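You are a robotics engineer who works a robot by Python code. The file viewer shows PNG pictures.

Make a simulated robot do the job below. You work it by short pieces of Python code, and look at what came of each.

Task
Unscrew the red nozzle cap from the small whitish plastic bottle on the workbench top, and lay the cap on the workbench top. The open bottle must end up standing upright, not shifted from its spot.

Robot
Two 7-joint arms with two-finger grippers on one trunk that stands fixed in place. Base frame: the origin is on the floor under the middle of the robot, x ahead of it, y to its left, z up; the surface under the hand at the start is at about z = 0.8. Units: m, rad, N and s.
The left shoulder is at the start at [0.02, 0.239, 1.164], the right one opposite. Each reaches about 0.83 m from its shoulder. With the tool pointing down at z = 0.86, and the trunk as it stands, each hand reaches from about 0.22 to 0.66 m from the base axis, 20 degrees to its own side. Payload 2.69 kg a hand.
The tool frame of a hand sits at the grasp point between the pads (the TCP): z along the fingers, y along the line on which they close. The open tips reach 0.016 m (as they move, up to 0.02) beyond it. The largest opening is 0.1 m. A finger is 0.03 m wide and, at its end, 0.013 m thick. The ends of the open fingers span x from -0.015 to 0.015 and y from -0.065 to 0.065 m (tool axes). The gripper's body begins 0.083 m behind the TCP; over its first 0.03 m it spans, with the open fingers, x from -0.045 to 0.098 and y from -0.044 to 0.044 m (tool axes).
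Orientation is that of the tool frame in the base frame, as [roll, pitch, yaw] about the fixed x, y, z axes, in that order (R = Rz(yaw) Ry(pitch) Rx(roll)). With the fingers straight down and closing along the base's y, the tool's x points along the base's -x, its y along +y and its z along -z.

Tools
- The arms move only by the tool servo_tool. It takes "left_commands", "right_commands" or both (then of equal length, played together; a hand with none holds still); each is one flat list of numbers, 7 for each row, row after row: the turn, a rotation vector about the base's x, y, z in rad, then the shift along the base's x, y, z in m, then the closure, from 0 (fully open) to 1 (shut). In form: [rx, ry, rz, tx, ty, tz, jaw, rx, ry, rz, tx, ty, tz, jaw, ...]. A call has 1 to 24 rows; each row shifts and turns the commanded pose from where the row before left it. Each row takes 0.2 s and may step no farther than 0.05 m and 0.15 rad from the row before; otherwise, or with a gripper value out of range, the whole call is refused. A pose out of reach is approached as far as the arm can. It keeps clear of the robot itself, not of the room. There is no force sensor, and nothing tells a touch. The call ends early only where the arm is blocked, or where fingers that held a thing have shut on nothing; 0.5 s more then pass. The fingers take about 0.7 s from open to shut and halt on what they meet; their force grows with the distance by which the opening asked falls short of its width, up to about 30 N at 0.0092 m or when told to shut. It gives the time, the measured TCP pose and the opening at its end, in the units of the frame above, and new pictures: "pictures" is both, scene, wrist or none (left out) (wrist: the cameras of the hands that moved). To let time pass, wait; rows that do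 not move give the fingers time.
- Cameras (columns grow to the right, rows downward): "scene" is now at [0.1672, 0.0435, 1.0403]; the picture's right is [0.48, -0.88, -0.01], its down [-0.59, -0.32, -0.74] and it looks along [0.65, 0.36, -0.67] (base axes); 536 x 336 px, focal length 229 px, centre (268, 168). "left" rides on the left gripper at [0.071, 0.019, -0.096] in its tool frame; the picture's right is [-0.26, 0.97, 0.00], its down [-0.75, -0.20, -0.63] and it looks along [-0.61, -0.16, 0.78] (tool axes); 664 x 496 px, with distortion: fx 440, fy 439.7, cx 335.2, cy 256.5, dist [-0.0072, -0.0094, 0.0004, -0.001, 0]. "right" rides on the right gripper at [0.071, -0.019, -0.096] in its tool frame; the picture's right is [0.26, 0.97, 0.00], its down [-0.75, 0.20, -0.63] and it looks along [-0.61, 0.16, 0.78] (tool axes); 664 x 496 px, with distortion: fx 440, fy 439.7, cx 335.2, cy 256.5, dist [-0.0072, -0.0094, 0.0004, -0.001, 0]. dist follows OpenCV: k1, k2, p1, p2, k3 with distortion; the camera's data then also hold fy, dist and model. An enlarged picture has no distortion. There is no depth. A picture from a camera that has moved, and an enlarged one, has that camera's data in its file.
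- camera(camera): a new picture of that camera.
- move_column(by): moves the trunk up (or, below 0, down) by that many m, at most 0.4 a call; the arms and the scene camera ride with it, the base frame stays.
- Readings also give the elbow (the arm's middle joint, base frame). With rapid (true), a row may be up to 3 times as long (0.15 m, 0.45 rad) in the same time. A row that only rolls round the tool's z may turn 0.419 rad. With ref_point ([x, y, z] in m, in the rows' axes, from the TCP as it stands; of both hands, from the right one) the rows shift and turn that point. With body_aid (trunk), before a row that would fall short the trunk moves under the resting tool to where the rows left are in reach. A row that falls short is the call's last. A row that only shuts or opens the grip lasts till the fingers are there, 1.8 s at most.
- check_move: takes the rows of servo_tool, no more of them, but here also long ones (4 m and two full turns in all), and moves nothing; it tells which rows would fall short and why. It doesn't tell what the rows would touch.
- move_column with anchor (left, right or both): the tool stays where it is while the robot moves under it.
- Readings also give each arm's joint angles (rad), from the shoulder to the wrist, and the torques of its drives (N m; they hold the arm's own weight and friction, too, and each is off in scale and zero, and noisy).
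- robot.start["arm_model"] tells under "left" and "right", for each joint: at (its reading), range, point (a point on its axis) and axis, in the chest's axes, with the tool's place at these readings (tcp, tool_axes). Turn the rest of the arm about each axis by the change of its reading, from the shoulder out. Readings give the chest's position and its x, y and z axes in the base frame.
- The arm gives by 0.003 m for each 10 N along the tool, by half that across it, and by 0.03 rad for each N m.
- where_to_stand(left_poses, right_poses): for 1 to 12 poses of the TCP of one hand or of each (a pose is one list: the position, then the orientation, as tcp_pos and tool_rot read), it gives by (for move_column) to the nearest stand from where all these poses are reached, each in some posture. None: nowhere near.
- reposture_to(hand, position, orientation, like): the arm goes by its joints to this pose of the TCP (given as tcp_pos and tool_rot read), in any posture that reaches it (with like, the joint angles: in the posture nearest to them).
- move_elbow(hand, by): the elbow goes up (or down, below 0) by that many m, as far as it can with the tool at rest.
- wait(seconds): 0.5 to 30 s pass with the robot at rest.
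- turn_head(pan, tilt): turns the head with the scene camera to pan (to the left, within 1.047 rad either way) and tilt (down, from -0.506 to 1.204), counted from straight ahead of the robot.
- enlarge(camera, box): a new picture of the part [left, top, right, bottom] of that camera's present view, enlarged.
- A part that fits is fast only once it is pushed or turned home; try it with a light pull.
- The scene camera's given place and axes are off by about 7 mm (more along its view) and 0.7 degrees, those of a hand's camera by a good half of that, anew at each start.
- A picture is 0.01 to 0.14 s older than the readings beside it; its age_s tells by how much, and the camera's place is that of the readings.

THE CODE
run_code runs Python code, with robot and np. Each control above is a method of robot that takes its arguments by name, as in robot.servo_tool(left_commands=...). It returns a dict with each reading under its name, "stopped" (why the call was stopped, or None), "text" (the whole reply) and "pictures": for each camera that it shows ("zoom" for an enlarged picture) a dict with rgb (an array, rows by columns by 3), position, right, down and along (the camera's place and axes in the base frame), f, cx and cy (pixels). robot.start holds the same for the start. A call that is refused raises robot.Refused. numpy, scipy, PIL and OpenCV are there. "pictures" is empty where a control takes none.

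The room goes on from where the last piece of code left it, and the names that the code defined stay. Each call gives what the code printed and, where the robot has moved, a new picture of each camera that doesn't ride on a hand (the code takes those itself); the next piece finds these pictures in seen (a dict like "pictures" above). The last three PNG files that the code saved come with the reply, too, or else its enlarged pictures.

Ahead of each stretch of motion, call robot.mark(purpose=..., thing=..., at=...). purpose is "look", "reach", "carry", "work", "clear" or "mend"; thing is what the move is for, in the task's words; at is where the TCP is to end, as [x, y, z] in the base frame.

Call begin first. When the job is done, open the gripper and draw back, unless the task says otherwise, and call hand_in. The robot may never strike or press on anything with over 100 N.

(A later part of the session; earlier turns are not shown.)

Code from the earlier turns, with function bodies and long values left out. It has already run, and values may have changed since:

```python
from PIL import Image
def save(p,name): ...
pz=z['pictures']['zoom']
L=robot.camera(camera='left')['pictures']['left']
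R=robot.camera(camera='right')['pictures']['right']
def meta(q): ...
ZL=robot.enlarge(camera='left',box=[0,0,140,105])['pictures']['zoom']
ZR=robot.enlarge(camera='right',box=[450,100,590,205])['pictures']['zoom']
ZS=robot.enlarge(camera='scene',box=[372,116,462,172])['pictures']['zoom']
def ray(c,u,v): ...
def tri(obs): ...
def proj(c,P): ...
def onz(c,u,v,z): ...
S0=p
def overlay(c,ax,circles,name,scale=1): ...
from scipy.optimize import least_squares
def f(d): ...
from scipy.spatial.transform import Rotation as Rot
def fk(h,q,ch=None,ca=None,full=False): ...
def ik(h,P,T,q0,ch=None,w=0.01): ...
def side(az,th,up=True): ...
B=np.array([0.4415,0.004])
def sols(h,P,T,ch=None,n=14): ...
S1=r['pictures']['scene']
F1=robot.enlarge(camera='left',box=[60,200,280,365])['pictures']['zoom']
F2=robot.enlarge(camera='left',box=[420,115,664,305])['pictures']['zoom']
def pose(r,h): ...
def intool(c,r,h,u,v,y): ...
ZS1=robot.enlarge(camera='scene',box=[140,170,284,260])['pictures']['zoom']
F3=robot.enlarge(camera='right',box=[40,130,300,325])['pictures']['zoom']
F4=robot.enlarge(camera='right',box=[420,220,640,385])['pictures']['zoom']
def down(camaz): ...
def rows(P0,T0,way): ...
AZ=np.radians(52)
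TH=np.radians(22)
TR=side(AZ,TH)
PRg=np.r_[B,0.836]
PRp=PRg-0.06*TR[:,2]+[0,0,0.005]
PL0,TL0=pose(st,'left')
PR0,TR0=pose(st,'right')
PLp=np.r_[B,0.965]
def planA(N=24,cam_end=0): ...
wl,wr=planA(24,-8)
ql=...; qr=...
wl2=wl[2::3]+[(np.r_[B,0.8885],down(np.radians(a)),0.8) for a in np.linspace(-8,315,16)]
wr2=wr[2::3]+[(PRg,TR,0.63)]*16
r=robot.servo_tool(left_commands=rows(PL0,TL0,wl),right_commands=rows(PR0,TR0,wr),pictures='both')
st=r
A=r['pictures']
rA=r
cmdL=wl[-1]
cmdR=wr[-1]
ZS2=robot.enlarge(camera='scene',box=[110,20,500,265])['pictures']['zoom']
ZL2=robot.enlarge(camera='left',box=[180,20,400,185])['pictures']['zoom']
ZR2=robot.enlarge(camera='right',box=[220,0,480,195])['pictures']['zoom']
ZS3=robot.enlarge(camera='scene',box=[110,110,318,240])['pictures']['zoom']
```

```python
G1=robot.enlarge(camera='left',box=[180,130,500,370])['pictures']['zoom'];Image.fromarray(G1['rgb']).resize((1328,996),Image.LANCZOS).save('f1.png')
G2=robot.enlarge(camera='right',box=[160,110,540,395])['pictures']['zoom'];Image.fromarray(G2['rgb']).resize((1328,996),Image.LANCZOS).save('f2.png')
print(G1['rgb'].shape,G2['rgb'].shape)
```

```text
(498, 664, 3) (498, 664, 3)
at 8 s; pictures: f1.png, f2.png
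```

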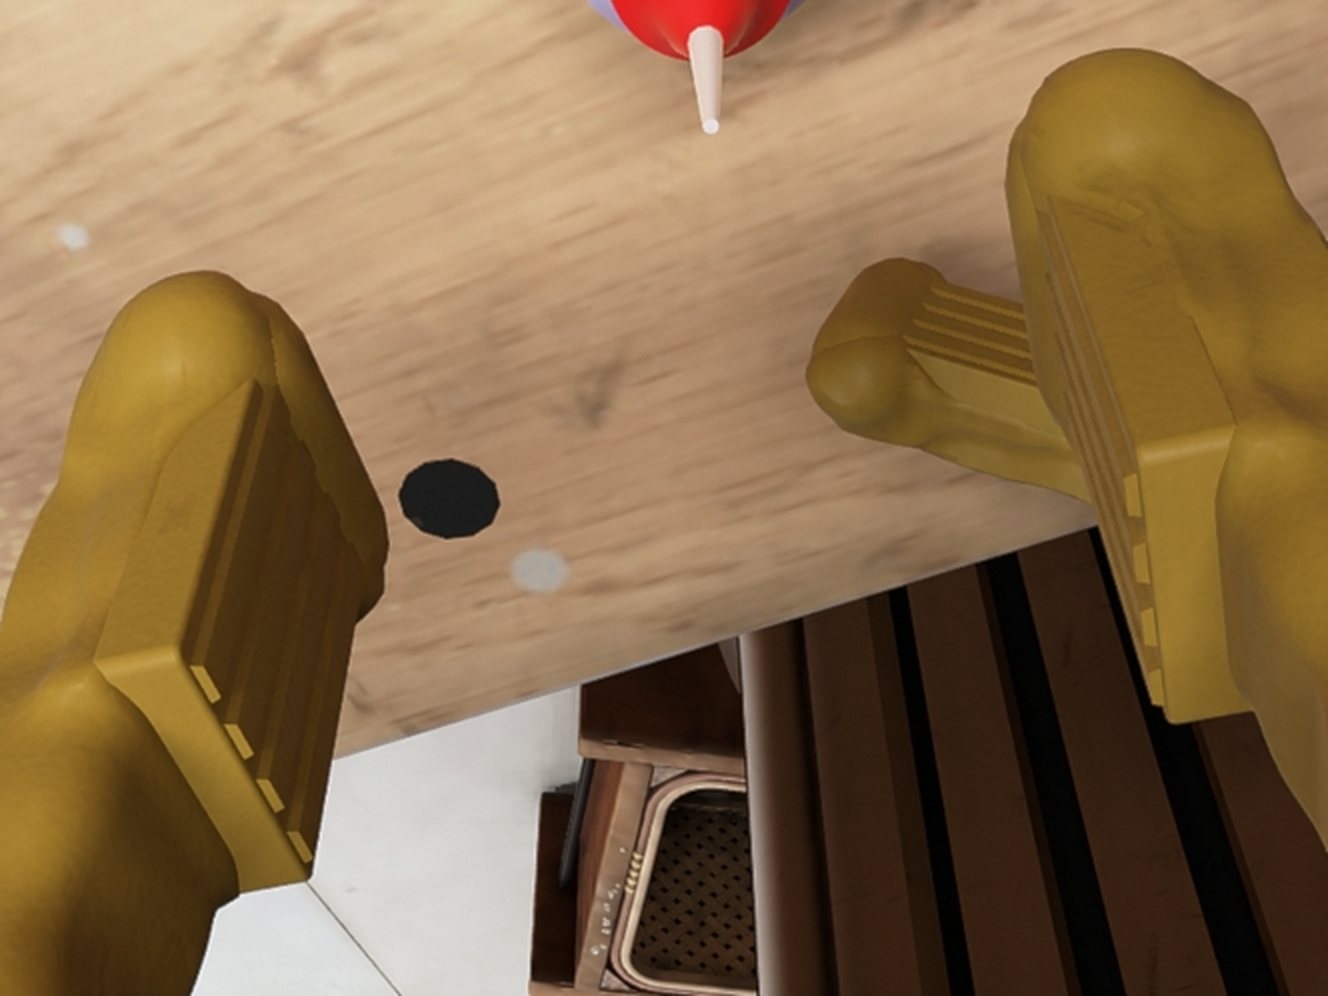

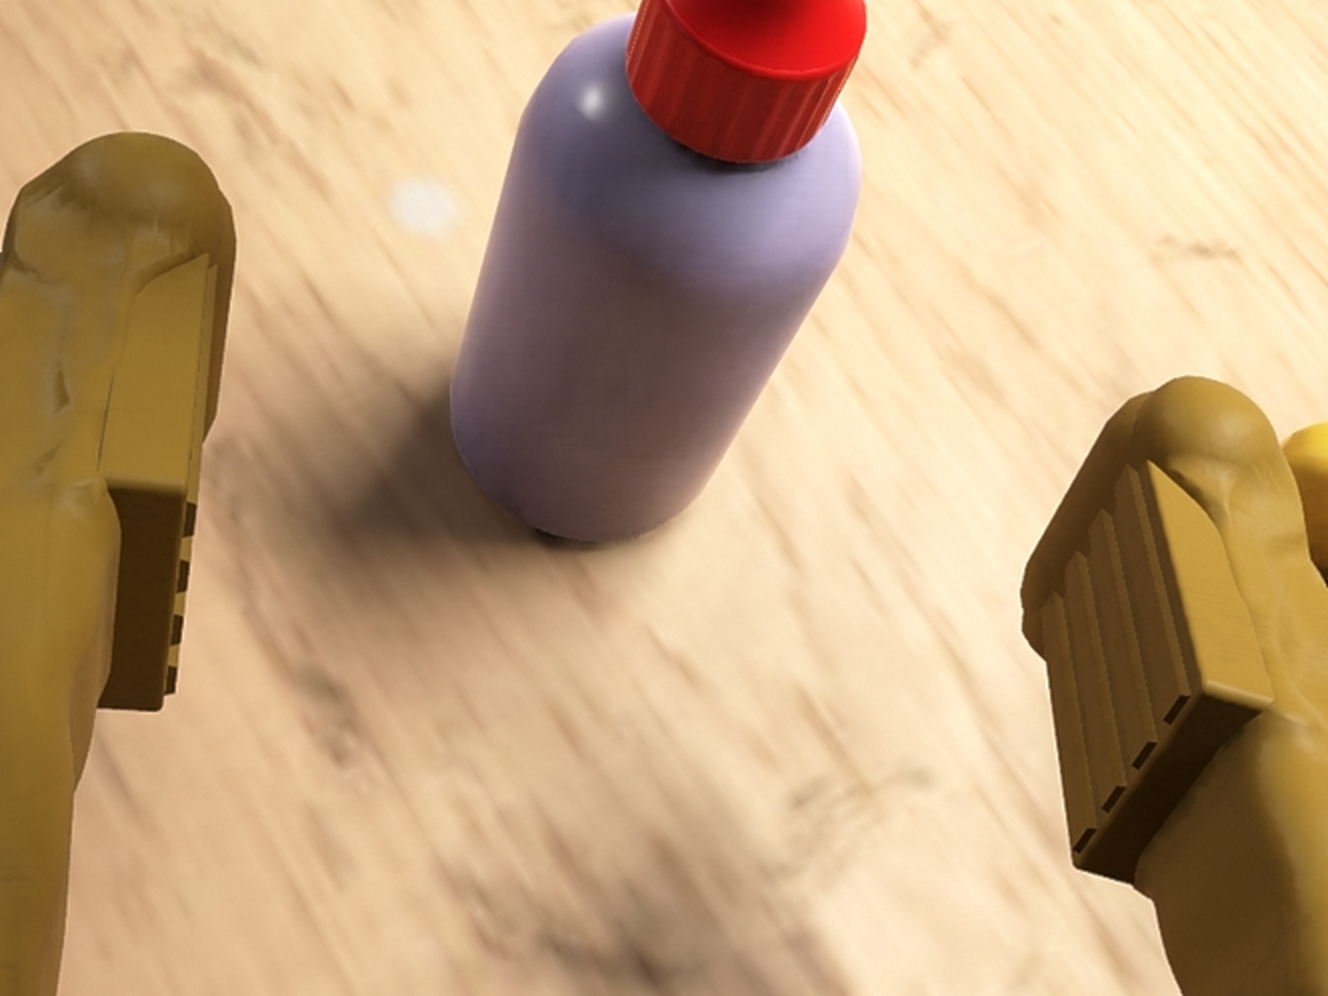

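```python
def corr(c,e):
    M=np.stack([c['right'],c['down'],c['along']],1);M2=M@Rot.from_rotvec(e[3:6]).as_matrix()
    d=dict(c);d['position']=c['position']+M@e[:3];d['right'],d['down'],d['along']=M2.T;return d
h2=lambda u,v:((u+.5)/2-.5,(v+.5)/2-.5)
AL,AR=A['left'],A['right']
# (picture, camera, view id, uv)
OBS={'tip':[(ZL,0,0,(39,404)),(ZR,1,1,(480,426)),(ZL2,0,2,(516.5,423.5)),(ZR2,1,3,(518.5,5)),(ZS,2,4,(347,36)),(ZS1,2,5,(254,25))],
's1':[(L,0,0,(139,19)),(ZR,1,1,(451,184)),(ZL2,0,2,(315.5,244)),(ZR2,1,3,(157,431)),(pz,2,4,(110,238)),(ZS1,2,5,(178,288))],
's2':[(L,0,0,(208,37)),(ZR,1,1,(562,340)),(ZL2,0,2,(63,215)),(ZR2,1,3,(159,248)),(pz,2,4,(30,174)),(ZS1,2,5,(70,256))],
's3':[(L,0,0,(324,74)),(AL,0,2,(38,63)),(S1,2,5,h2(227,445))],
's4':[(G1,0,2,h2(73,237)),(AR,1,3,(155,69.5)),(S1,2,5,h2(233,552))],
'h1':[(G1,0,2,h2(449,498)),(S1,2,5,h2(494,624)),(S0,2,4,(409,272))]}
r1={'left_tcp_pos':[0.4828,0.1783,1.0606],'left_tool_rot':[3.138,-0.001,-3.141],'right_tcp_pos':[0.3927,-0.1783,1.1025],'right_tool_rot':[-3.141,-0.002,-3.14]}
PAD=[(F1,0,pose(r1,'left'),0,(1,-1),(314,305)),(F1,0,pose(r1,'left'),0,(-1,-1),(428,463)),(F2,0,pose(r1,'left'),0,(1,1),(296,292)),(F2,0,pose(r1,'left'),0,(-1,1),(289,470)),
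(F3,1,pose(r1,'right'),0,(1,-1),(348,298)),(F3,1,pose(r1,'right'),0,(-1,-1),(342,462)),(F4,1,pose(r1,'right'),0,(1,1),(344,284)),(F4,1,pose(r1,'right'),0,(-1,1),(222,436))]
for sg,uv in(((1,-1),(179,652)),((-1,-1),(310,878)),((1,1),(1140,447)),((-1,1),(1168,722))): PAD.append((G1,0,pose(rA,'left'),1,sg,h2(*uv)))
for sg,uv in(((1,-1),(186,487)),((-1,-1),(162,710)),((1,1),(1204,686)),((-1,1),(1073,866))): PAD.append((G2,1,pose(rA,'right'),2,sg,h2(*uv)))
names=list(OBS)
def unpack(x): return x[:18].reshape(3,6),x[18:54].reshape(6,6),x[54:61],x[61:].reshape(-1,3)
def res(x):
    E,V,pd,X=unpack(x);o=[]
    for k,n in enumerate(names):
        for c,ci,vi,uv in OBS[n]:
            o+=list((proj(corr(c,E[ci]+V[vi]),X[k])[0]-uv)/c['f']/(0.001 if n=='tip' else 0.002))
    for c,ci,(P,T),k,sg,uv in PAD:
        Q=P+T@np.array([sg[0]*pd[0],sg[1]*pd[1+2*k],pd[2+2*k]])
        o+=list((proj(corr(c,E[ci]),Q)[0]-uv)/c['f']/0.0025)
    o+=list((E/np.array([[.003]*3+[.006]*3,[.003]*3+[.006]*3,[.006,.006,.012]+[.01]*3])).ravel())
    o+=list((V/np.array([.0004]*3+[.0015]*3)).ravel())
    return np.array(o)
x0=np.r_[np.zeros(54),0.01,0.04,-0.02,0.02,-0.02,0.03,-0.02,np.array([tri([(c,*uv) for c,_,_,uv in OBS[n]])[0] for n in names]).ravel()]
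sol=least_squares(res,x0,x_scale=0.001);E,V,pd,X=unpack(sol.x)
sd=np.sqrt(np.diag(np.linalg.inv(sol.jac.T@sol.jac)))
print(sol.cost,len(sol.fun)-len(x0),np.abs(sol.fun).max());print(E);print(V);print(pd);print(dict(zip(names,X)));print(unpack(sd)[3],unpack(sd)[0])
```

```text
8241.071587976809 61 92.98643146693236
[[-0.0208  0.0088 -0.0315  0.0118  0.1227 -0.0451]
 [-0.004   0.0052 -0.0284  0.0217 -0.0143  0.0201]
 [-0.0222 -0.0244  0.0056 -0.0421  0.0829  0.0751]]
[[-0.0035 -0.0024  0.0007  0.0035 -0.0218  0.0026]
 [-0.0018  0.0004  0.0008 -0.0015 -0.0081 -0.0002]
 [-0.0019  0.0031 -0.0036 -0.0057  0.0217 -0.0188]
 [ 0.0011  0.0002  0.0018  0.0027  0.0055  0.0058]
 [-0.0015 -0.0036  0.0028  0.0208 -0.0048  0.0079]
 [ 0.0014  0.0035 -0.0028 -0.0218  0.0067 -0.0063]]
[ 0.0121  0.0494 -0.0358  0.0327 -0.0333  0.04   -0.0342]
{'tip': array([ 0.4385, -0.0037,  0.9216]), 's1': array([0.4334, 0.0383, 0.8066]), 's2': array([0.4567, 0.0812, 0.8116]), 's3': array([0.5004, 0.1562, 0.8185]), 's4': array([0.3975, 0.1136, 0.8232]), 'h1': array([ 0.3169, -0.0019,  0.8279])}
[[0.0004 0.0004 0.0007]
 [0.0005 0.0005 0.0009]
 [0.0005 0.0005 0.001 ]
 [0.0006 0.0008 0.0012]
 [0.0006 0.0007 0.001 ]
 [0.0007 0.0005 0.0012]] [[0.0005 0.0006 0.0011 0.0024 0.0028 0.0019]
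 [0.0003 0.0007 0.0011 0.0025 0.0021 0.002 ]
 [0.0011 0.0013 0.0011 0.0041 0.0034 0.0026]]
at 8 s; pictures: none, as the robot has not moved
```

```python
for n in names:
    print(n,tri([(c,*uv) for c,_,_,uv in OBS[n]]))
    for c,_,_,uv in OBS[n]: print('     ',onz(c,*uv,0.915 if n=='tip' else 0.805))
```

```text
tip (array([ 0.4398, -0.0001,  0.9113]), [0.0021, 0.0059, 0.0039, 0.0054, 0.0043, 0.0055])
      [0.4409 0.0044 0.915 ]
      [0.442  0.0039 0.915 ]
      [ 0.4377 -0.0024  0.915 ]
      [ 0.4308 -0.0126  0.915 ]
      [ 0.4316 -0.003   0.915 ]
      [0.4301 0.0042 0.915 ]
s1 (array([0.4375, 0.0413, 0.7976]), [0.0023, 0.0068, 0.0043, 0.0061, 0.0033, 0.0069])
      [0.4392 0.0438 0.805 ]
      [0.4399 0.0436 0.805 ]
      [0.4359 0.0372 0.805 ]
      [0.4343 0.0296 0.805 ]
      [0.4268 0.0386 0.805 ]
      [0.4272 0.0456 0.805 ]
s2 (array([0.4626, 0.0853, 0.7974]), [0.002, 0.0063, 0.005, 0.0062, 0.0019, 0.0073])
      [0.4634 0.0866 0.805 ]
      [0.465  0.0858 0.805 ]
      [0.4599 0.0796 0.805 ]
      [0.4573 0.0705 0.805 ]
      [0.4523 0.0822 0.805 ]
      [0.4519 0.0888 0.805 ]
s3 (array([0.5095, 0.1638, 0.7995]), [0.0037, 0.0046, 0.0067])
      [0.511  0.1619 0.805 ]
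      [0.509  0.1544 0.805 ]
      [0.5025 0.1671 0.805 ]
s4 (array([0.4061, 0.1261, 0.7938]), [0.0043, 0.0068, 0.0072])
      [0.4069 0.1175 0.805 ]
      [0.4059 0.106  0.805 ]
      [0.3983 0.1278 0.805 ]
h1 (array([0.3266, 0.0077, 0.8293]), [0.0713, 0.0354, 0.0362])
      [0.335  0.0857 0.805 ]
      [ 0.324  -0.0253  0.805 ]
      [ 0.3245 -0.0313  0.805 ]
at 8 s; pictures: none, as the robot has not moved
```

```python
OBS['h1']=[(G1,0,2,h2(449,498)),(S0,2,4,(300,224))]
def fit():
    global names,E,V,pd,X,sol
    names=list(OBS)
    x0=np.r_[np.zeros(54),0.01,0.04,-0.02,0.02,-0.02,0.03,-0.02,np.array([tri([(c,*uv) for c,_,_,uv in OBS[n]])[0] for n in names]).ravel()]
    sol=least_squares(res,x0,x_scale=0.001);E,V,pd,X=unpack(sol.x)
    sd=np.sqrt(np.diag(np.linalg.inv(sol.jac.T@sol.jac)))
    print(sol.cost,len(sol.fun)-len(x0),np.abs(sol.fun).max());print(E);print(V);print(pd);print(dict(zip(names,X)));print(unpack(sd)[3],unpack(sd)[0]);print(sol.fun.round(1))
fit()
```

```text
48.549094108990595 59 3.8151411093045997
[[-0.0024 -0.0006 -0.0026 -0.0005  0.0011  0.0022]
 [-0.0055 -0.0035 -0.0036  0.0067  0.0008  0.0074]
 [-0.0002 -0.0023  0.0098 -0.0017  0.008  -0.0071]]
[[ 0.     -0.0002 -0.0002  0.001  -0.0004  0.0011]
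 [ 0.0001 -0.0001 -0.0001  0.0005  0.0006 -0.0003]
 [-0.0003  0.0001  0.0002 -0.001  -0.0002 -0.0008]
 [ 0.0007  0.0002  0.0001 -0.0002  0.0015  0.0009]
 [ 0.      0.0001  0.     -0.0003 -0.      0.0003]
 [-0.     -0.0001 -0.      0.0002  0.0002 -0.0004]]
[ 0.0105  0.043  -0.0223  0.028  -0.0197  0.0356 -0.0207]
{'tip': array([0.438 , 0.0001, 0.9121]), 's1': array([0.4362, 0.0405, 0.8003]), 's2': array([0.461 , 0.0838, 0.8003]), 's3': array([0.5109, 0.1608, 0.7997]), 's4': array([0.4068, 0.1223, 0.8005]), 'h1': array([0.333 , 0.0901, 0.8005])}
[[0.0004 0.0004 0.0007]
 [0.0005 0.0005 0.0009]
 [0.0005 0.0005 0.0009]
 [0.0006 0.0008 0.0013]
 [0.0006 0.0007 0.0011]
 [0.0008 0.0007 0.0013]] [[0.0004 0.0006 0.0011 0.0023 0.0028 0.0019]
 [0.0003 0.0006 0.0011 0.0024 0.0021 0.002 ]
 [0.0013 0.0014 0.0011 0.0044 0.0038 0.0027]]
[-0.2 -0.4  0.5 -0.5 -0.3 -0.2  0.3  0.2  0.   0.2 -0.2 -0.6 -0.1 -0.6
 -0.9  0.6 -0.2  0.4  0.3  0.  -0.2 -0.3 -0.   0.4 -0.3 -0.2  0.3 -0.1
 -0.3 -0.   0.4  0.2  0.2  0.1 -0.4 -0.   1.   1.1  0.4  0.8  0.8  0.2
  0.2 -0.2  0.1 -0.5  0.2  0.4 -0.   0.   0.   0.   0.7 -0.1  0.8  0.1
 -0.2 -0.1  1.6  0.  -2.5 -0.3 -2.4  1.2 -3.8 -0.5 -2.5  0.  -0.8  0.1
 -0.6 -0.3 -1.   1.2 -0.1 -1.   2.4 -0.5  2.  -0.1  2.5 -0.3  2.8  0.4
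 -0.8 -0.2 -0.9 -0.1  0.2  0.4 -1.8 -1.2 -1.2  1.1  0.1  1.2 -0.  -0.4
  0.8 -0.2  0.8 -0.7  0.1 -0.6 -0.6  0.7 -0.3  0.8  0.3 -0.4 -0.2  0.4
  0.4 -0.2 -0.7  0.3  0.4 -0.7 -0.1 -0.5  1.8  0.4  0.1 -0.1  1.   0.6
  0.   0.2  0.1 -0.2 -0.   0.2 -0.  -0.3 -0.1  0.2  0.1 -0.3]
at 8 s; pictures: none, as the robot has not moved
```

```python
B=X[0][:2].copy();ZT=0.8003
C=[(0.803,0.0187),(0.852,0.0187),(0.8655,0.0105),(0.8755,0.0105),(0.9121,0.001)]
overlay(corr(ZL2,E[0]+V[2]),B,C,'zl.png');overlay(corr(AR,E[1]+V[3]),B,C,'zr.png',2);overlay(corr(ZS1,E[2]+V[5]),B,C,'zs.png',2)
print(cmdR[0],pose(rA,'right')[0],Rot.from_matrix(pose(rA,'right')[1]@cmdR[1].T).as_rotvec())
print(cmdL[0],pose(rA,'left')[0],Rot.from_matrix(pose(rA,'left')[1]@cmdL[1].T).as_rotvec())
```

```text
[ 0.4073 -0.0398  0.8635] [ 0.4057 -0.0371  0.8652] [ 0.0021  0.0039 -0.0018]
[0.4415 0.004  0.965 ] [0.4405 0.0032 0.9664] [0.0027 0.0006 0.0006]
at 8 s; pictures: zl.png, zr.png, zs.png
```

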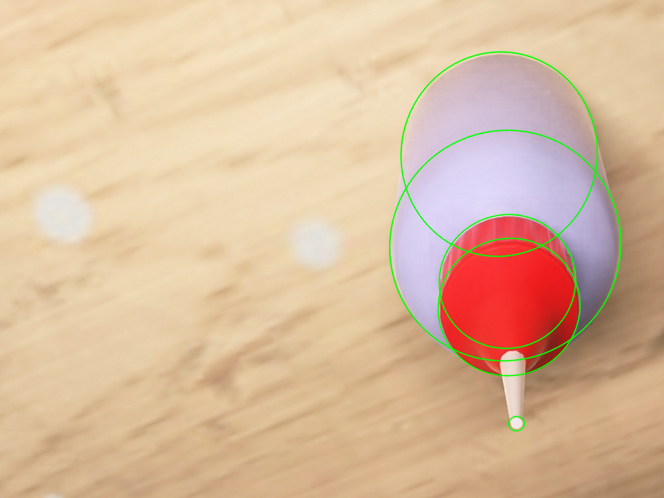

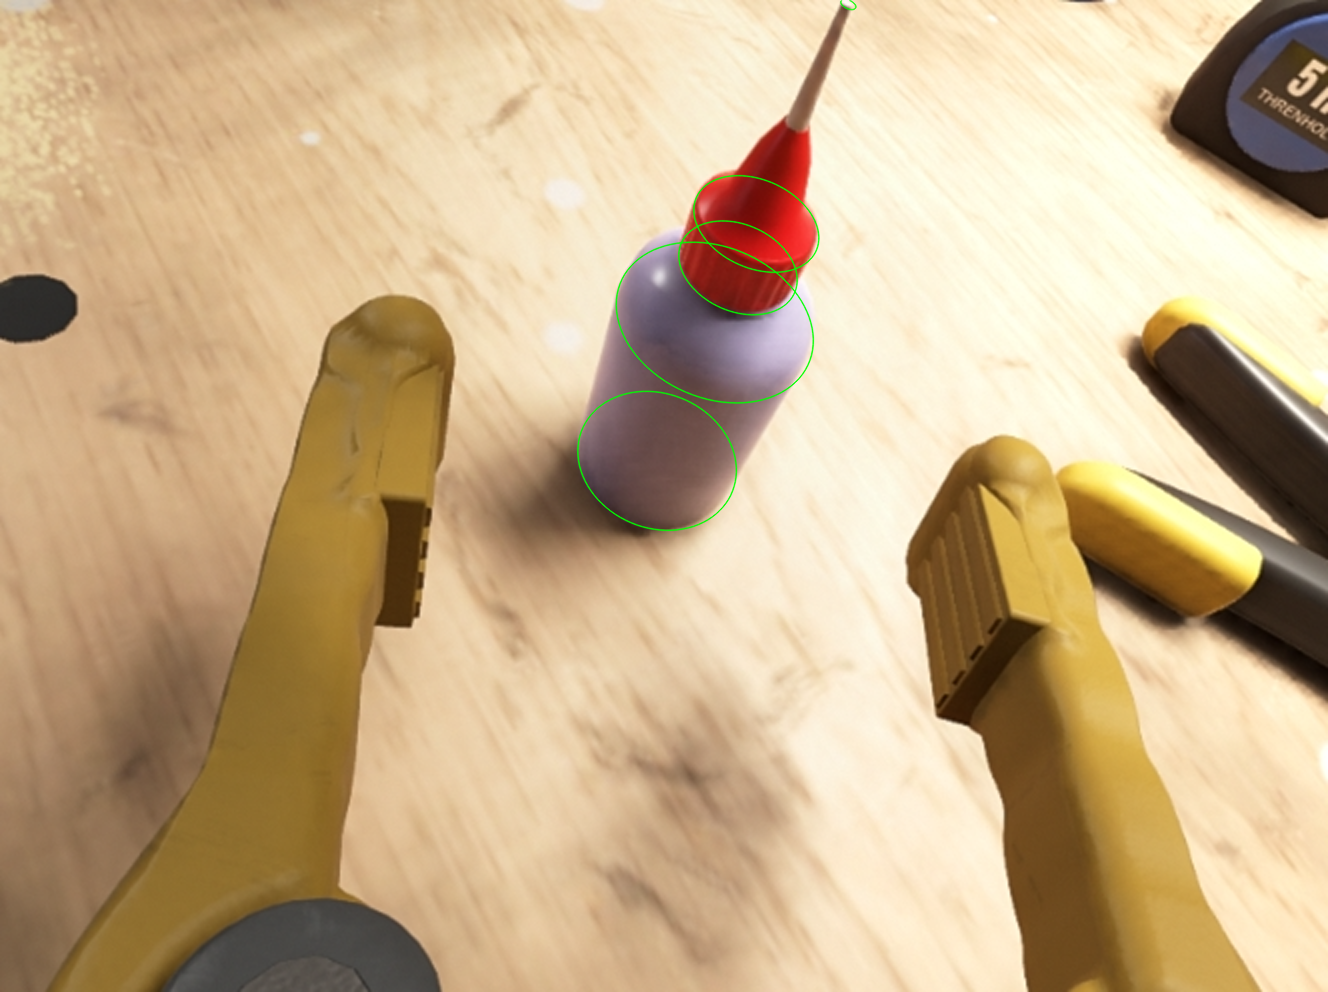

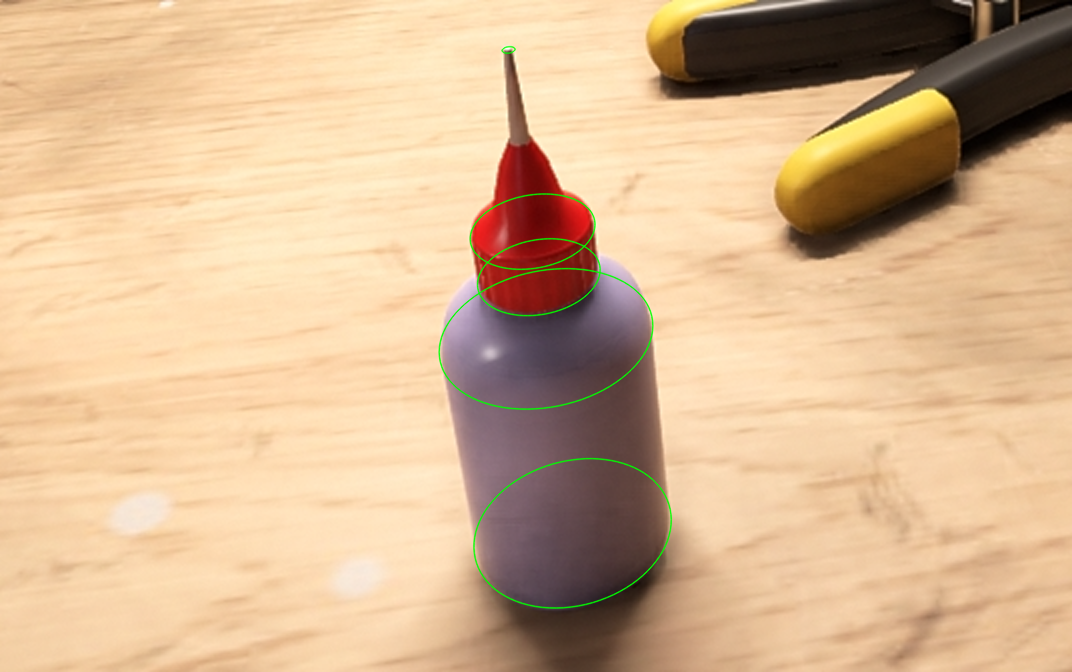

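```python
print('brush hole',tri([(corr(R,E[1]),397,39),(corr(AL,E[0]),599,73),(corr(S1,E[2]),*h2(633,499))]))
def intoolx(c,r,h,u,v,x,ax=0):
    P,T=pose(r,h);o,d=ray(c,u,v);o=T.T@(o-P);d=T.T@d;return o+d*(x-o[ax])/d[ax]
c3=corr(ZS3,E[2]);c2=corr(ZS2,E[2])
for uv in[(622,187),(622,221),(585,185),(300,195),(300,227)]: print('tip',uv,intoolx(c3,rA,'left',*h2(*uv),-0.009))
for uv in[(65,107),(360,107),(105,102),(310,105),(80,74),(340,70),(100,165),(352,165)]: print('horn',uv,intoolx(c2,rA,'left',*h2(*uv),-0.01))
for uv in[(120,82),(240,85)]: print('bump',uv,intoolx(c2,rA,'left',*h2(*uv),-0.045))
for uv in[(520,306),(483,355),(480,400),(586,335),(588,385),(548,427)]: print('rcam',uv,intoolx(c2,rA,'right',*h2(*uv),-0.021,1))
AZ=np.radians(45);TH=np.radians(19);TR=side(AZ,TH);PRg=np.r_[B,0.830]-0.002*TR[:,2]
PL0,TL0=pose(rA,'left');PR0,TR0=pose(rA,'right')
for a0 in(-30,-45,-55):
    wl2=[(np.r_[B,0.885],down(np.radians(a)),0.8) for a in np.linspace(a0,290,20)]
    print(a0,robot.check_move(left_commands=rows(PL0,TL0,wl2),right_commands=rows(PR0,TR0,[(PRg,TR,0.63)]*20))['text'])
print(ik('left',np.r_[B,0.885],down(np.radians(-40)),np.array(rA['left_joint angles'])))
print(fk('left',rA['left_joint angles'])[0],fk('right',rA['right_joint angles'])[0])
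```

```text
brush hole (array([ 0.3869, -0.1303,  0.8144]), [0.0005, 0.0001, 0.0005])
tip (622, 187) [-0.009   0.0335  0.0122]
tip (622, 221) [-0.009   0.033   0.0202]
tip (585, 185) [-0.009   0.0258  0.0117]
tip (300, 195) [-0.009  -0.0333  0.0132]
tip (300, 227) [-0.009  -0.0348  0.0206]
horn (65, 107) [-0.01   -0.0464 -0.0732]
horn (360, 107) [-0.01    0.0482 -0.0743]
horn (105, 102) [-0.01   -0.0335 -0.0748]
horn (310, 105) [-0.01    0.0319 -0.0747]
horn (80, 74) [-0.01   -0.0393 -0.0827]
horn (340, 70) [-0.01    0.0423 -0.085 ]
horn (100, 165) [-0.01   -0.0397 -0.0556]
horn (352, 165) [-0.01    0.0447 -0.0562]
bump (120, 82) [-0.045  -0.0145 -0.0822]
bump (240, 85) [-0.045   0.0173 -0.0819]
rcam (520, 306) [ 0.0969 -0.021  -0.1117]
rcam (483, 355) [ 0.085  -0.021  -0.0962]
rcam (480, 400) [ 0.0711 -0.021  -0.0905]
rcam (586, 335) [ 0.0854 -0.021  -0.1275]
rcam (588, 385) [ 0.0712 -0.021  -0.1244]
rcam (548, 427) [ 0.0598 -0.021  -0.1094]
-30 every row is in reach
-45 every row is in reach
-55 every row is in reach
(array([ 1.9729,  0.0226,  0.8464,  1.6256, -1.117 , -0.8925, -2.5462]), np.float64(7.034605097874463e-05))
[0.4407 0.003  0.9673] [ 0.4057 -0.0386  0.8673]
at 8 s; pictures: scene
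```

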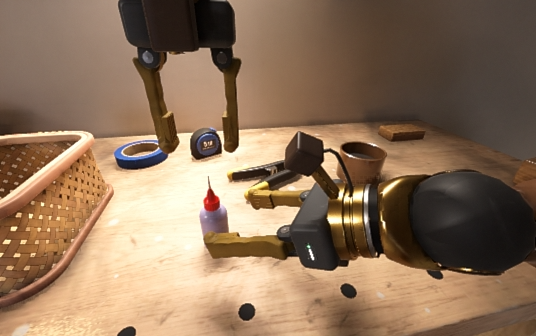

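```python
def ease(N):
    v=np.ones(N);v[0]=.6;v[-1]=.35;v[-2]=.7;return np.cumsum(v)/v.sum()
def seg(P0,T0,j0,P1,T1,j1,N):
    rv=Rot.from_matrix(T1@T0.T).as_rotvec()
    return [(P0+(P1-P0)*a,Rot.from_rotvec(rv*a).as_matrix()@T0,j0+(j1-j0)*a) for a in ease(N)]
PLg=np.r_[B,0.8855];A0=np.radians(-50)
wl=seg(PL0,TL0,0.5,PLg,down(A0),0.64,10);wr=seg(PR0,TR0,0.25,PRg,TR,0.45,10)
print(robot.check_move(left_commands=rows(PL0,TL0,wl),right_commands=rows(PR0,TR0,wr))['text'])
robot.mark(purpose='reach',thing='small whitish plastic bottle',at=[float(v) for v in PRg])
r=robot.servo_tool(left_commands=rows(PL0,TL0,wl),right_commands=rows(PR0,TR0,wr),pictures='both')
print(r['text']);rB=r;print(PLg,PRg)
def show(r,box=[130,140,322,260]):
    p=r['pictures']
    for h in('left','right'):
        if h not in p: p[h]=robot.camera(camera=h)['pictures'][h]
        save(p[h],h[0]+'.png')
    z=robot.enlarge(camera='scene',box=box)['pictures']['zoom'];Image.fromarray(z['rgb']).resize((1072,672),Image.LANCZOS).save('s.png');p['zoom']=z
show(r)
print(fk('left',r['left_joint angles'])[0],fk('right',r['right_joint angles'])[0])
```

```text
every row is in reach
clock: 10.8
left_tcp_pos: [0.4375, -0.0003, 0.8851]
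left_tool_rot: [-3.141, 0.001, -0.874]
left_opening: 0.0347
left_joint angles: [1.962, 0.031, 0.866, 1.625, -1.138, -0.913, -2.71]
left_joint torques: [16.23, 3.41, 4.37, -2.61, 0.05, -0.23, -0.03]
left_elbow: [0.3281, 0.2288, 1.2683]
right_tcp_pos: [0.4365, -0.0032, 0.8295]
right_tool_rot: [3.135, -1.234, 0.787]
right_opening: 0.0542
right_joint angles: [0.459, 0.634, 1.969, 2.007, -0.176, 0.522, 0.885]
right_joint torques: [11.35, 1.59, 6.47, 7.87, -0.53, -0.6, 0.01]
right_elbow: [0.1538, -0.4065, 0.9193]
left joints allow a turn about the tool's z of: [0.175, -2.793]
right joints allow a turn about the tool's z of: [3.142, -5.934]
trunk travel left (down, up): [-0.391, 0.299]
chest position: [0.0201, -0.0005, 1.1633]
chest axes: [[0.9999, 0.0001, -0.0173], [-0.0001, 1.0, 0.0], [0.0173, 0.0, 0.9999]]
head pan, tilt: [-0.199, 0.499]
[0.438  0.0001 0.8855] [ 0.4367 -0.0013  0.8307]
[ 0.4376 -0.0007  0.886 ] [ 0.4368 -0.0041  0.831 ]
at 11 s; pictures: scene, l.png, r.png, s.png
```

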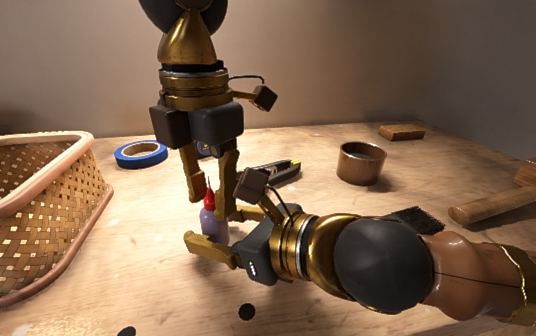

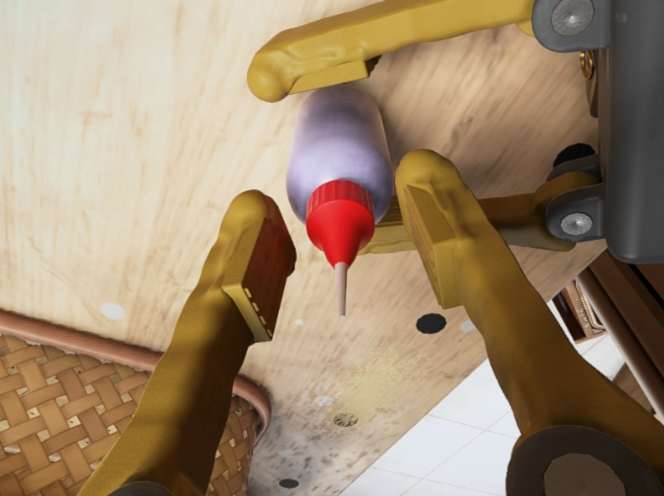

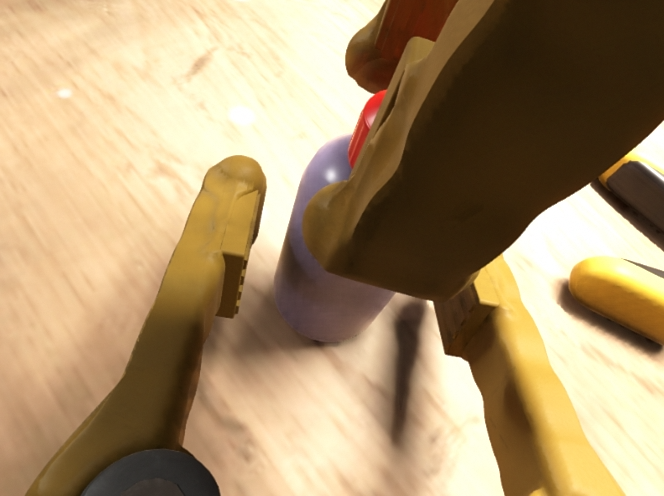

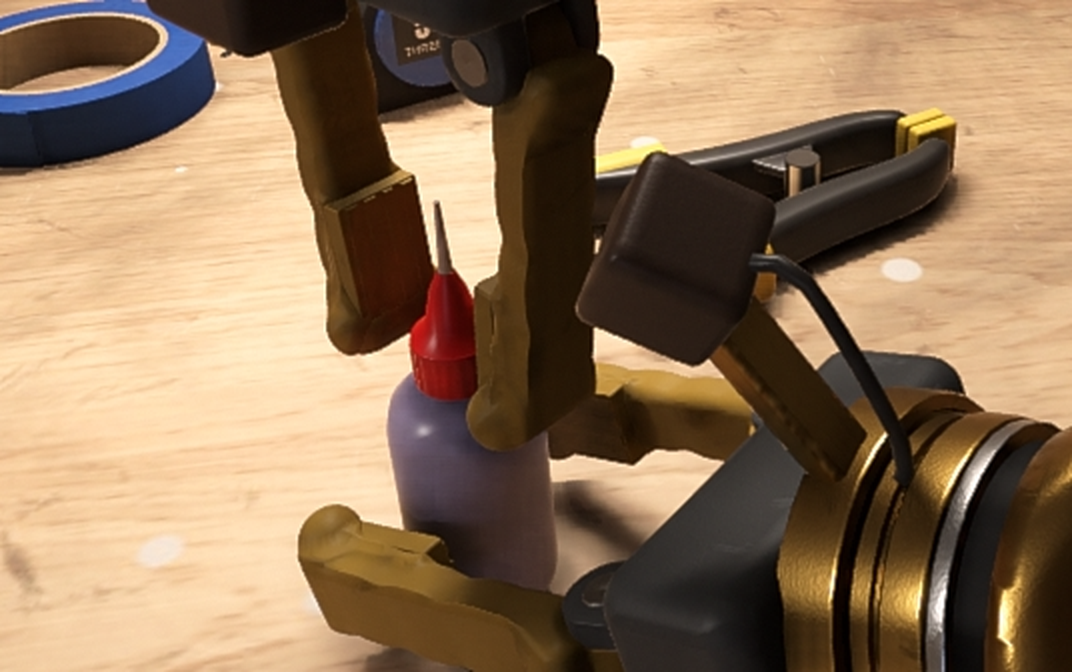

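```python
def turnrows(n,da,dz,j): return [float(v) for v in [0,0,da,0,0,dz,j]*n]
print(robot.check_move(left_commands=turnrows(24,0.23,0,1))['text'])
print(robot.check_move(left_commands=turnrows(24,0.23,0.0001,1),right_commands=[0,0,0,0,0,0,0.7]*24)['text'])
C=[(0.803,0.0184),(0.852,0.0184),(0.8657,0.0103),(0.8765,0.0103),(0.9121,0.001)]
zl=robot.enlarge(camera='left',box=[170,70,530,340])['pictures']['zoom']
overlay(corr(zl,E[0]),B,C,'zl.png',2);overlay(corr(rB['pictures']['right'],E[1]),B,C,'zr.png',2)
```

```text
every row is in reach
every row is in reach
at 11 s; pictures: scene, zl.png, zr.png
```

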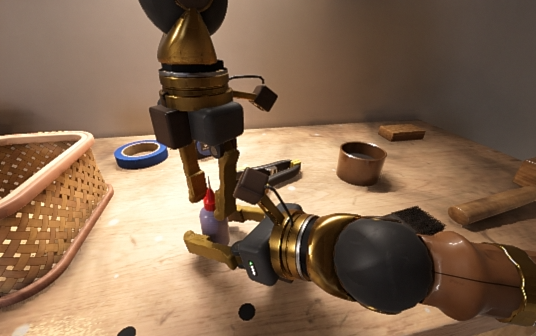

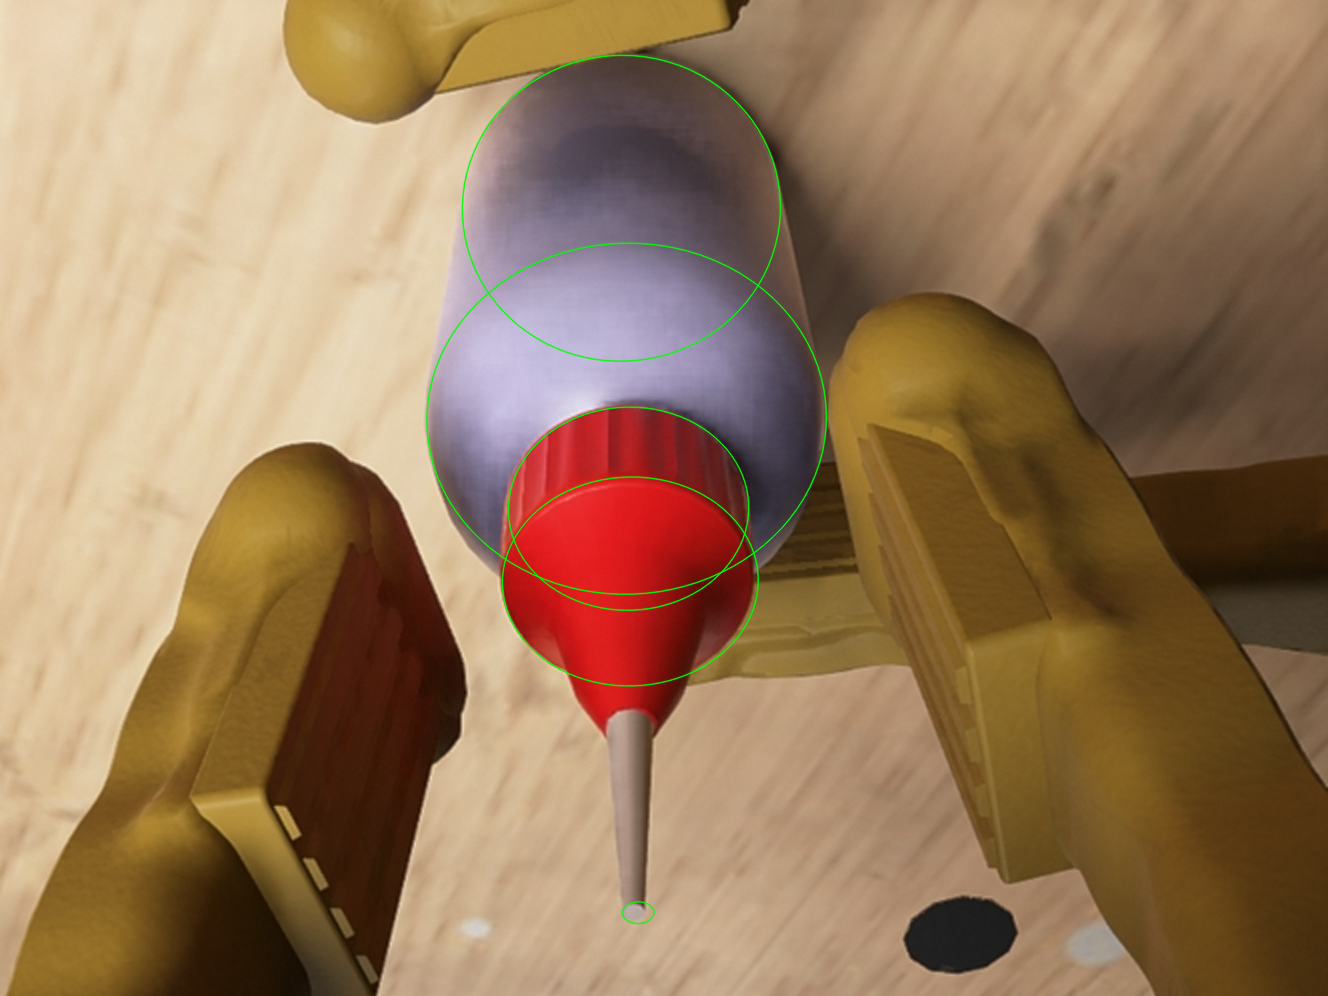

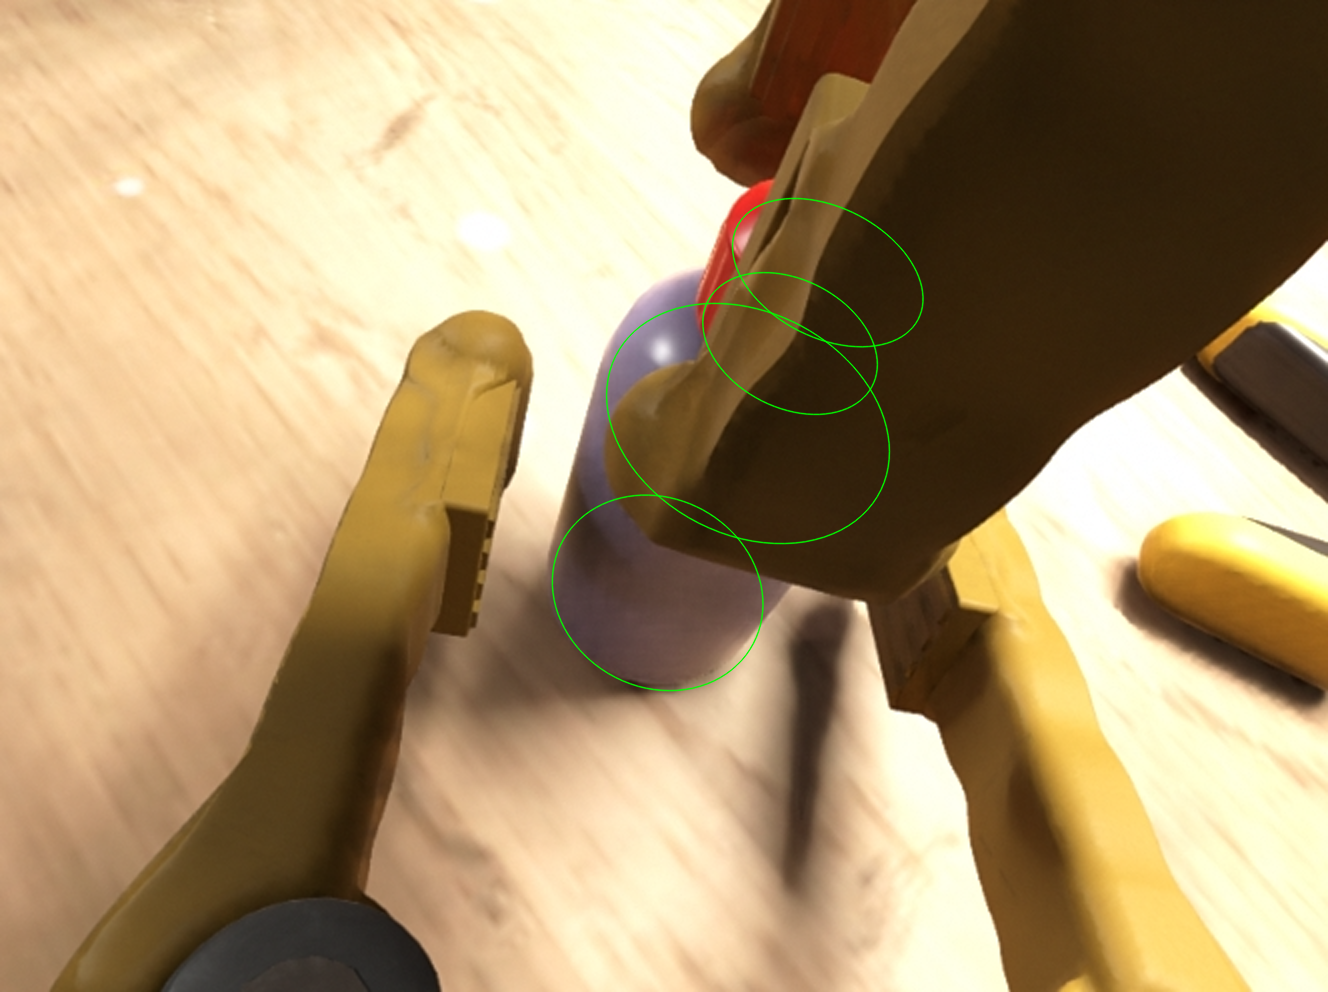

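```python
robot.mark(purpose='reach',thing='red nozzle cap',at=[float(B[0]),float(B[1]),0.8845])
jr=[0.52,0.58,0.62,0.65,0.68,0.72,0.72,0.72,0.72,0.72]
jl=[0.64,0.64,0.64,0.64,0.68,0.72,0.76,0.80,0.85,1.0]
rc=[];lc=[]
for i,(a,b) in enumerate(zip(jr,jl)):
    rc+=[0,0,0,0,0.0007 if i<2 else 0,0,a];lc+=[0,0,0]+([0.0002,0.0002,-0.0003] if i<2 else [0,0,0])+[b]
r=robot.servo_tool(left_commands=lc,right_commands=rc,pictures='both');print(r['text']);rC=r;show(r)
```

```text
clock: 14.1
left_tcp_pos: [0.4376, 0.001, 0.8851]
left_tool_rot: [3.14, 0.003, -0.872]
left_opening: 0.0207
left_joint angles: [1.96, 0.033, 0.866, 1.623, -1.134, -0.913, -2.716]
left_joint torques: [16.9, 3.76, 4.7, -3.12, -0.24, -0.07, -0.07]
left_elbow: [0.3229, 0.226, 1.2687]
right_tcp_pos: [0.4361, -0.0017, 0.8302]
right_tool_rot: [3.137, -1.24, 0.791]
right_opening: 0.0338
right_joint angles: [0.461, 0.632, 1.967, 2.005, -0.176, 0.518, 0.885]
right_joint torques: [10.07, 1.79, 5.09, 7.5, -0.38, -0.53, -0.03]
right_elbow: [0.1526, -0.4071, 0.9197]
left joints allow a turn about the tool's z of: [0.175, -2.793]
right joints allow a turn about the tool's z of: [3.142, -5.934]
trunk travel left (down, up): [-0.391, 0.299]
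chest position: [0.02, -0.0005, 1.1633]
chest axes: [[0.9999, 0.0001, -0.0172], [-0.0001, 1.0, 0.0], [0.0172, 0.0, 0.9999]]
head pan, tilt: [-0.199, 0.499]
at 14 s; pictures: scene, l.png, r.png, s.png
```

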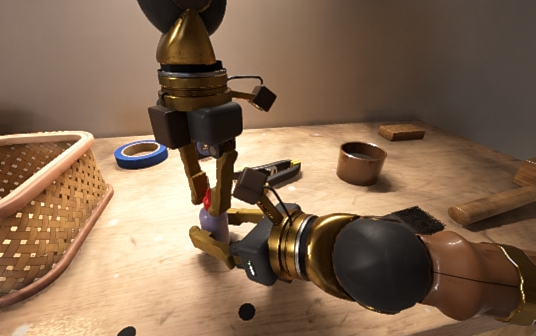

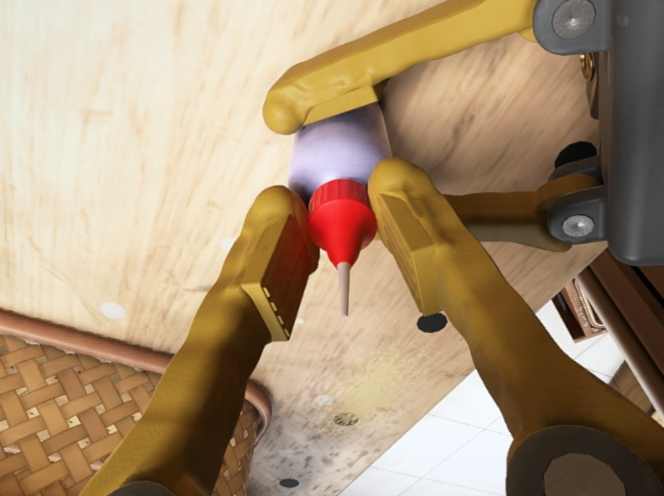

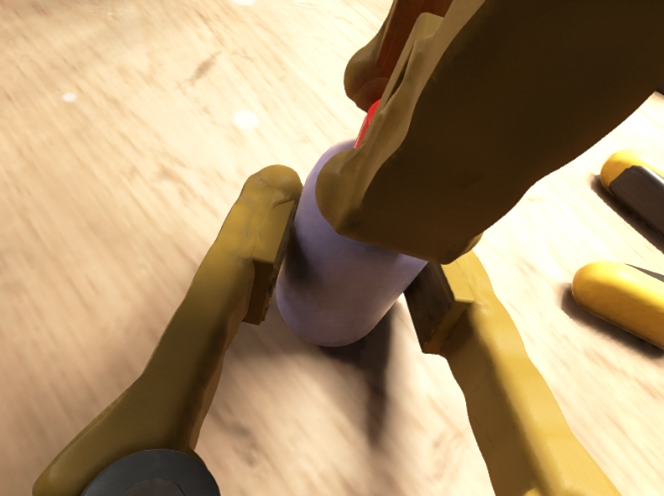

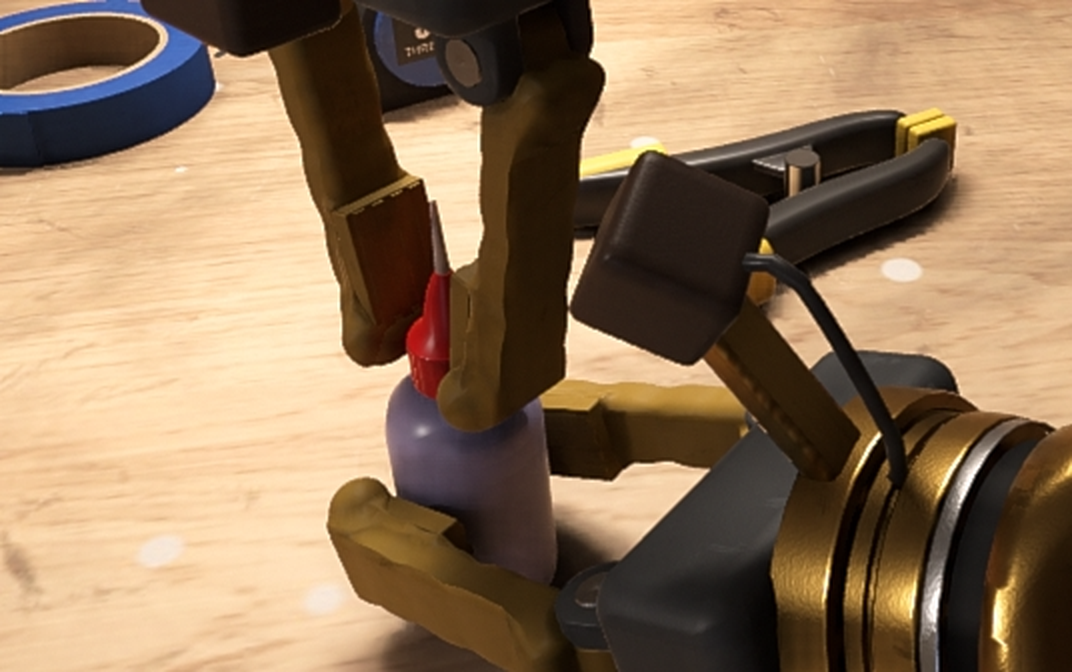

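```python
def zs(box=[170,172,260,256]): return robot.enlarge(camera='scene',box=box)['pictures']['zoom']
def zleft(): return robot.enlarge(camera='left',box=[250,120,450,270])['pictures']['zoom']
hist=[(zs(),zleft())]
robot.mark(purpose='work',thing='red nozzle cap',at=[float(B[0]),float(B[1]),0.886])
r=robot.servo_tool(left_commands=turnrows(1,0.07,0,1)+turnrows(18,0.143,0.00006,1),pictures='both');print(r['text']);rD=r
hist.append((zs(),zleft()))
def cmp(i=-2,j=-1):
    Image.fromarray(np.hstack([hist[i][1]['rgb'],hist[j][1]['rgb']])).save('cl.png')
    a=np.hstack([hist[i][0]['rgb'],hist[j][0]['rgb']]);Image.fromarray(a).resize((int(a.shape[1]*1.4),int(a.shape[0]*1.4)),Image.LANCZOS).save('cs.png')
    Image.fromarray(np.hstack([robot.camera(camera=h)['pictures'][h]['rgb'] for h in('left','right')])).save('lr.png')
cmp()
```

```text
clock: 18.5
left_tcp_pos: [0.4363, 0.0015, 0.8855]
left_tool_rot: [-3.14, 0.006, 1.774]
left_opening: 0.0207
left_joint angles: [2.199, -0.251, 0.504, 1.632, -0.482, -0.609, -0.469]
left_joint torques: [17.25, 5.21, 0.42, -2.95, -0.09, -0.65, 0.06]
left_elbow: [0.285, 0.1442, 1.3194]
right_tcp_pos: [0.4356, -0.0014, 0.8305]
right_tool_rot: [3.121, -1.242, 0.808]
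right_opening: 0.0338
right_joint angles: [0.457, 0.63, 1.967, 2.005, -0.183, 0.518, 0.883]
right_joint torques: [9.07, 3.56, 6.6, 6.11, -0.4, -0.09, 0.07]
right_elbow: [0.1526, -0.4071, 0.9197]
left joints allow a turn about the tool's z of: [2.967, -0.175]
trunk travel left (down, up): [-0.391, 0.299]
chest position: [0.0201, -0.0005, 1.1638]
chest axes: [[0.9999, 0.0, -0.0172], [0.0, 1.0, 0.0], [0.0172, 0.0, 0.9999]]
head pan, tilt: [-0.199, 0.499]
at 19 s; pictures: scene, cl.png, cs.png, lr.png
```

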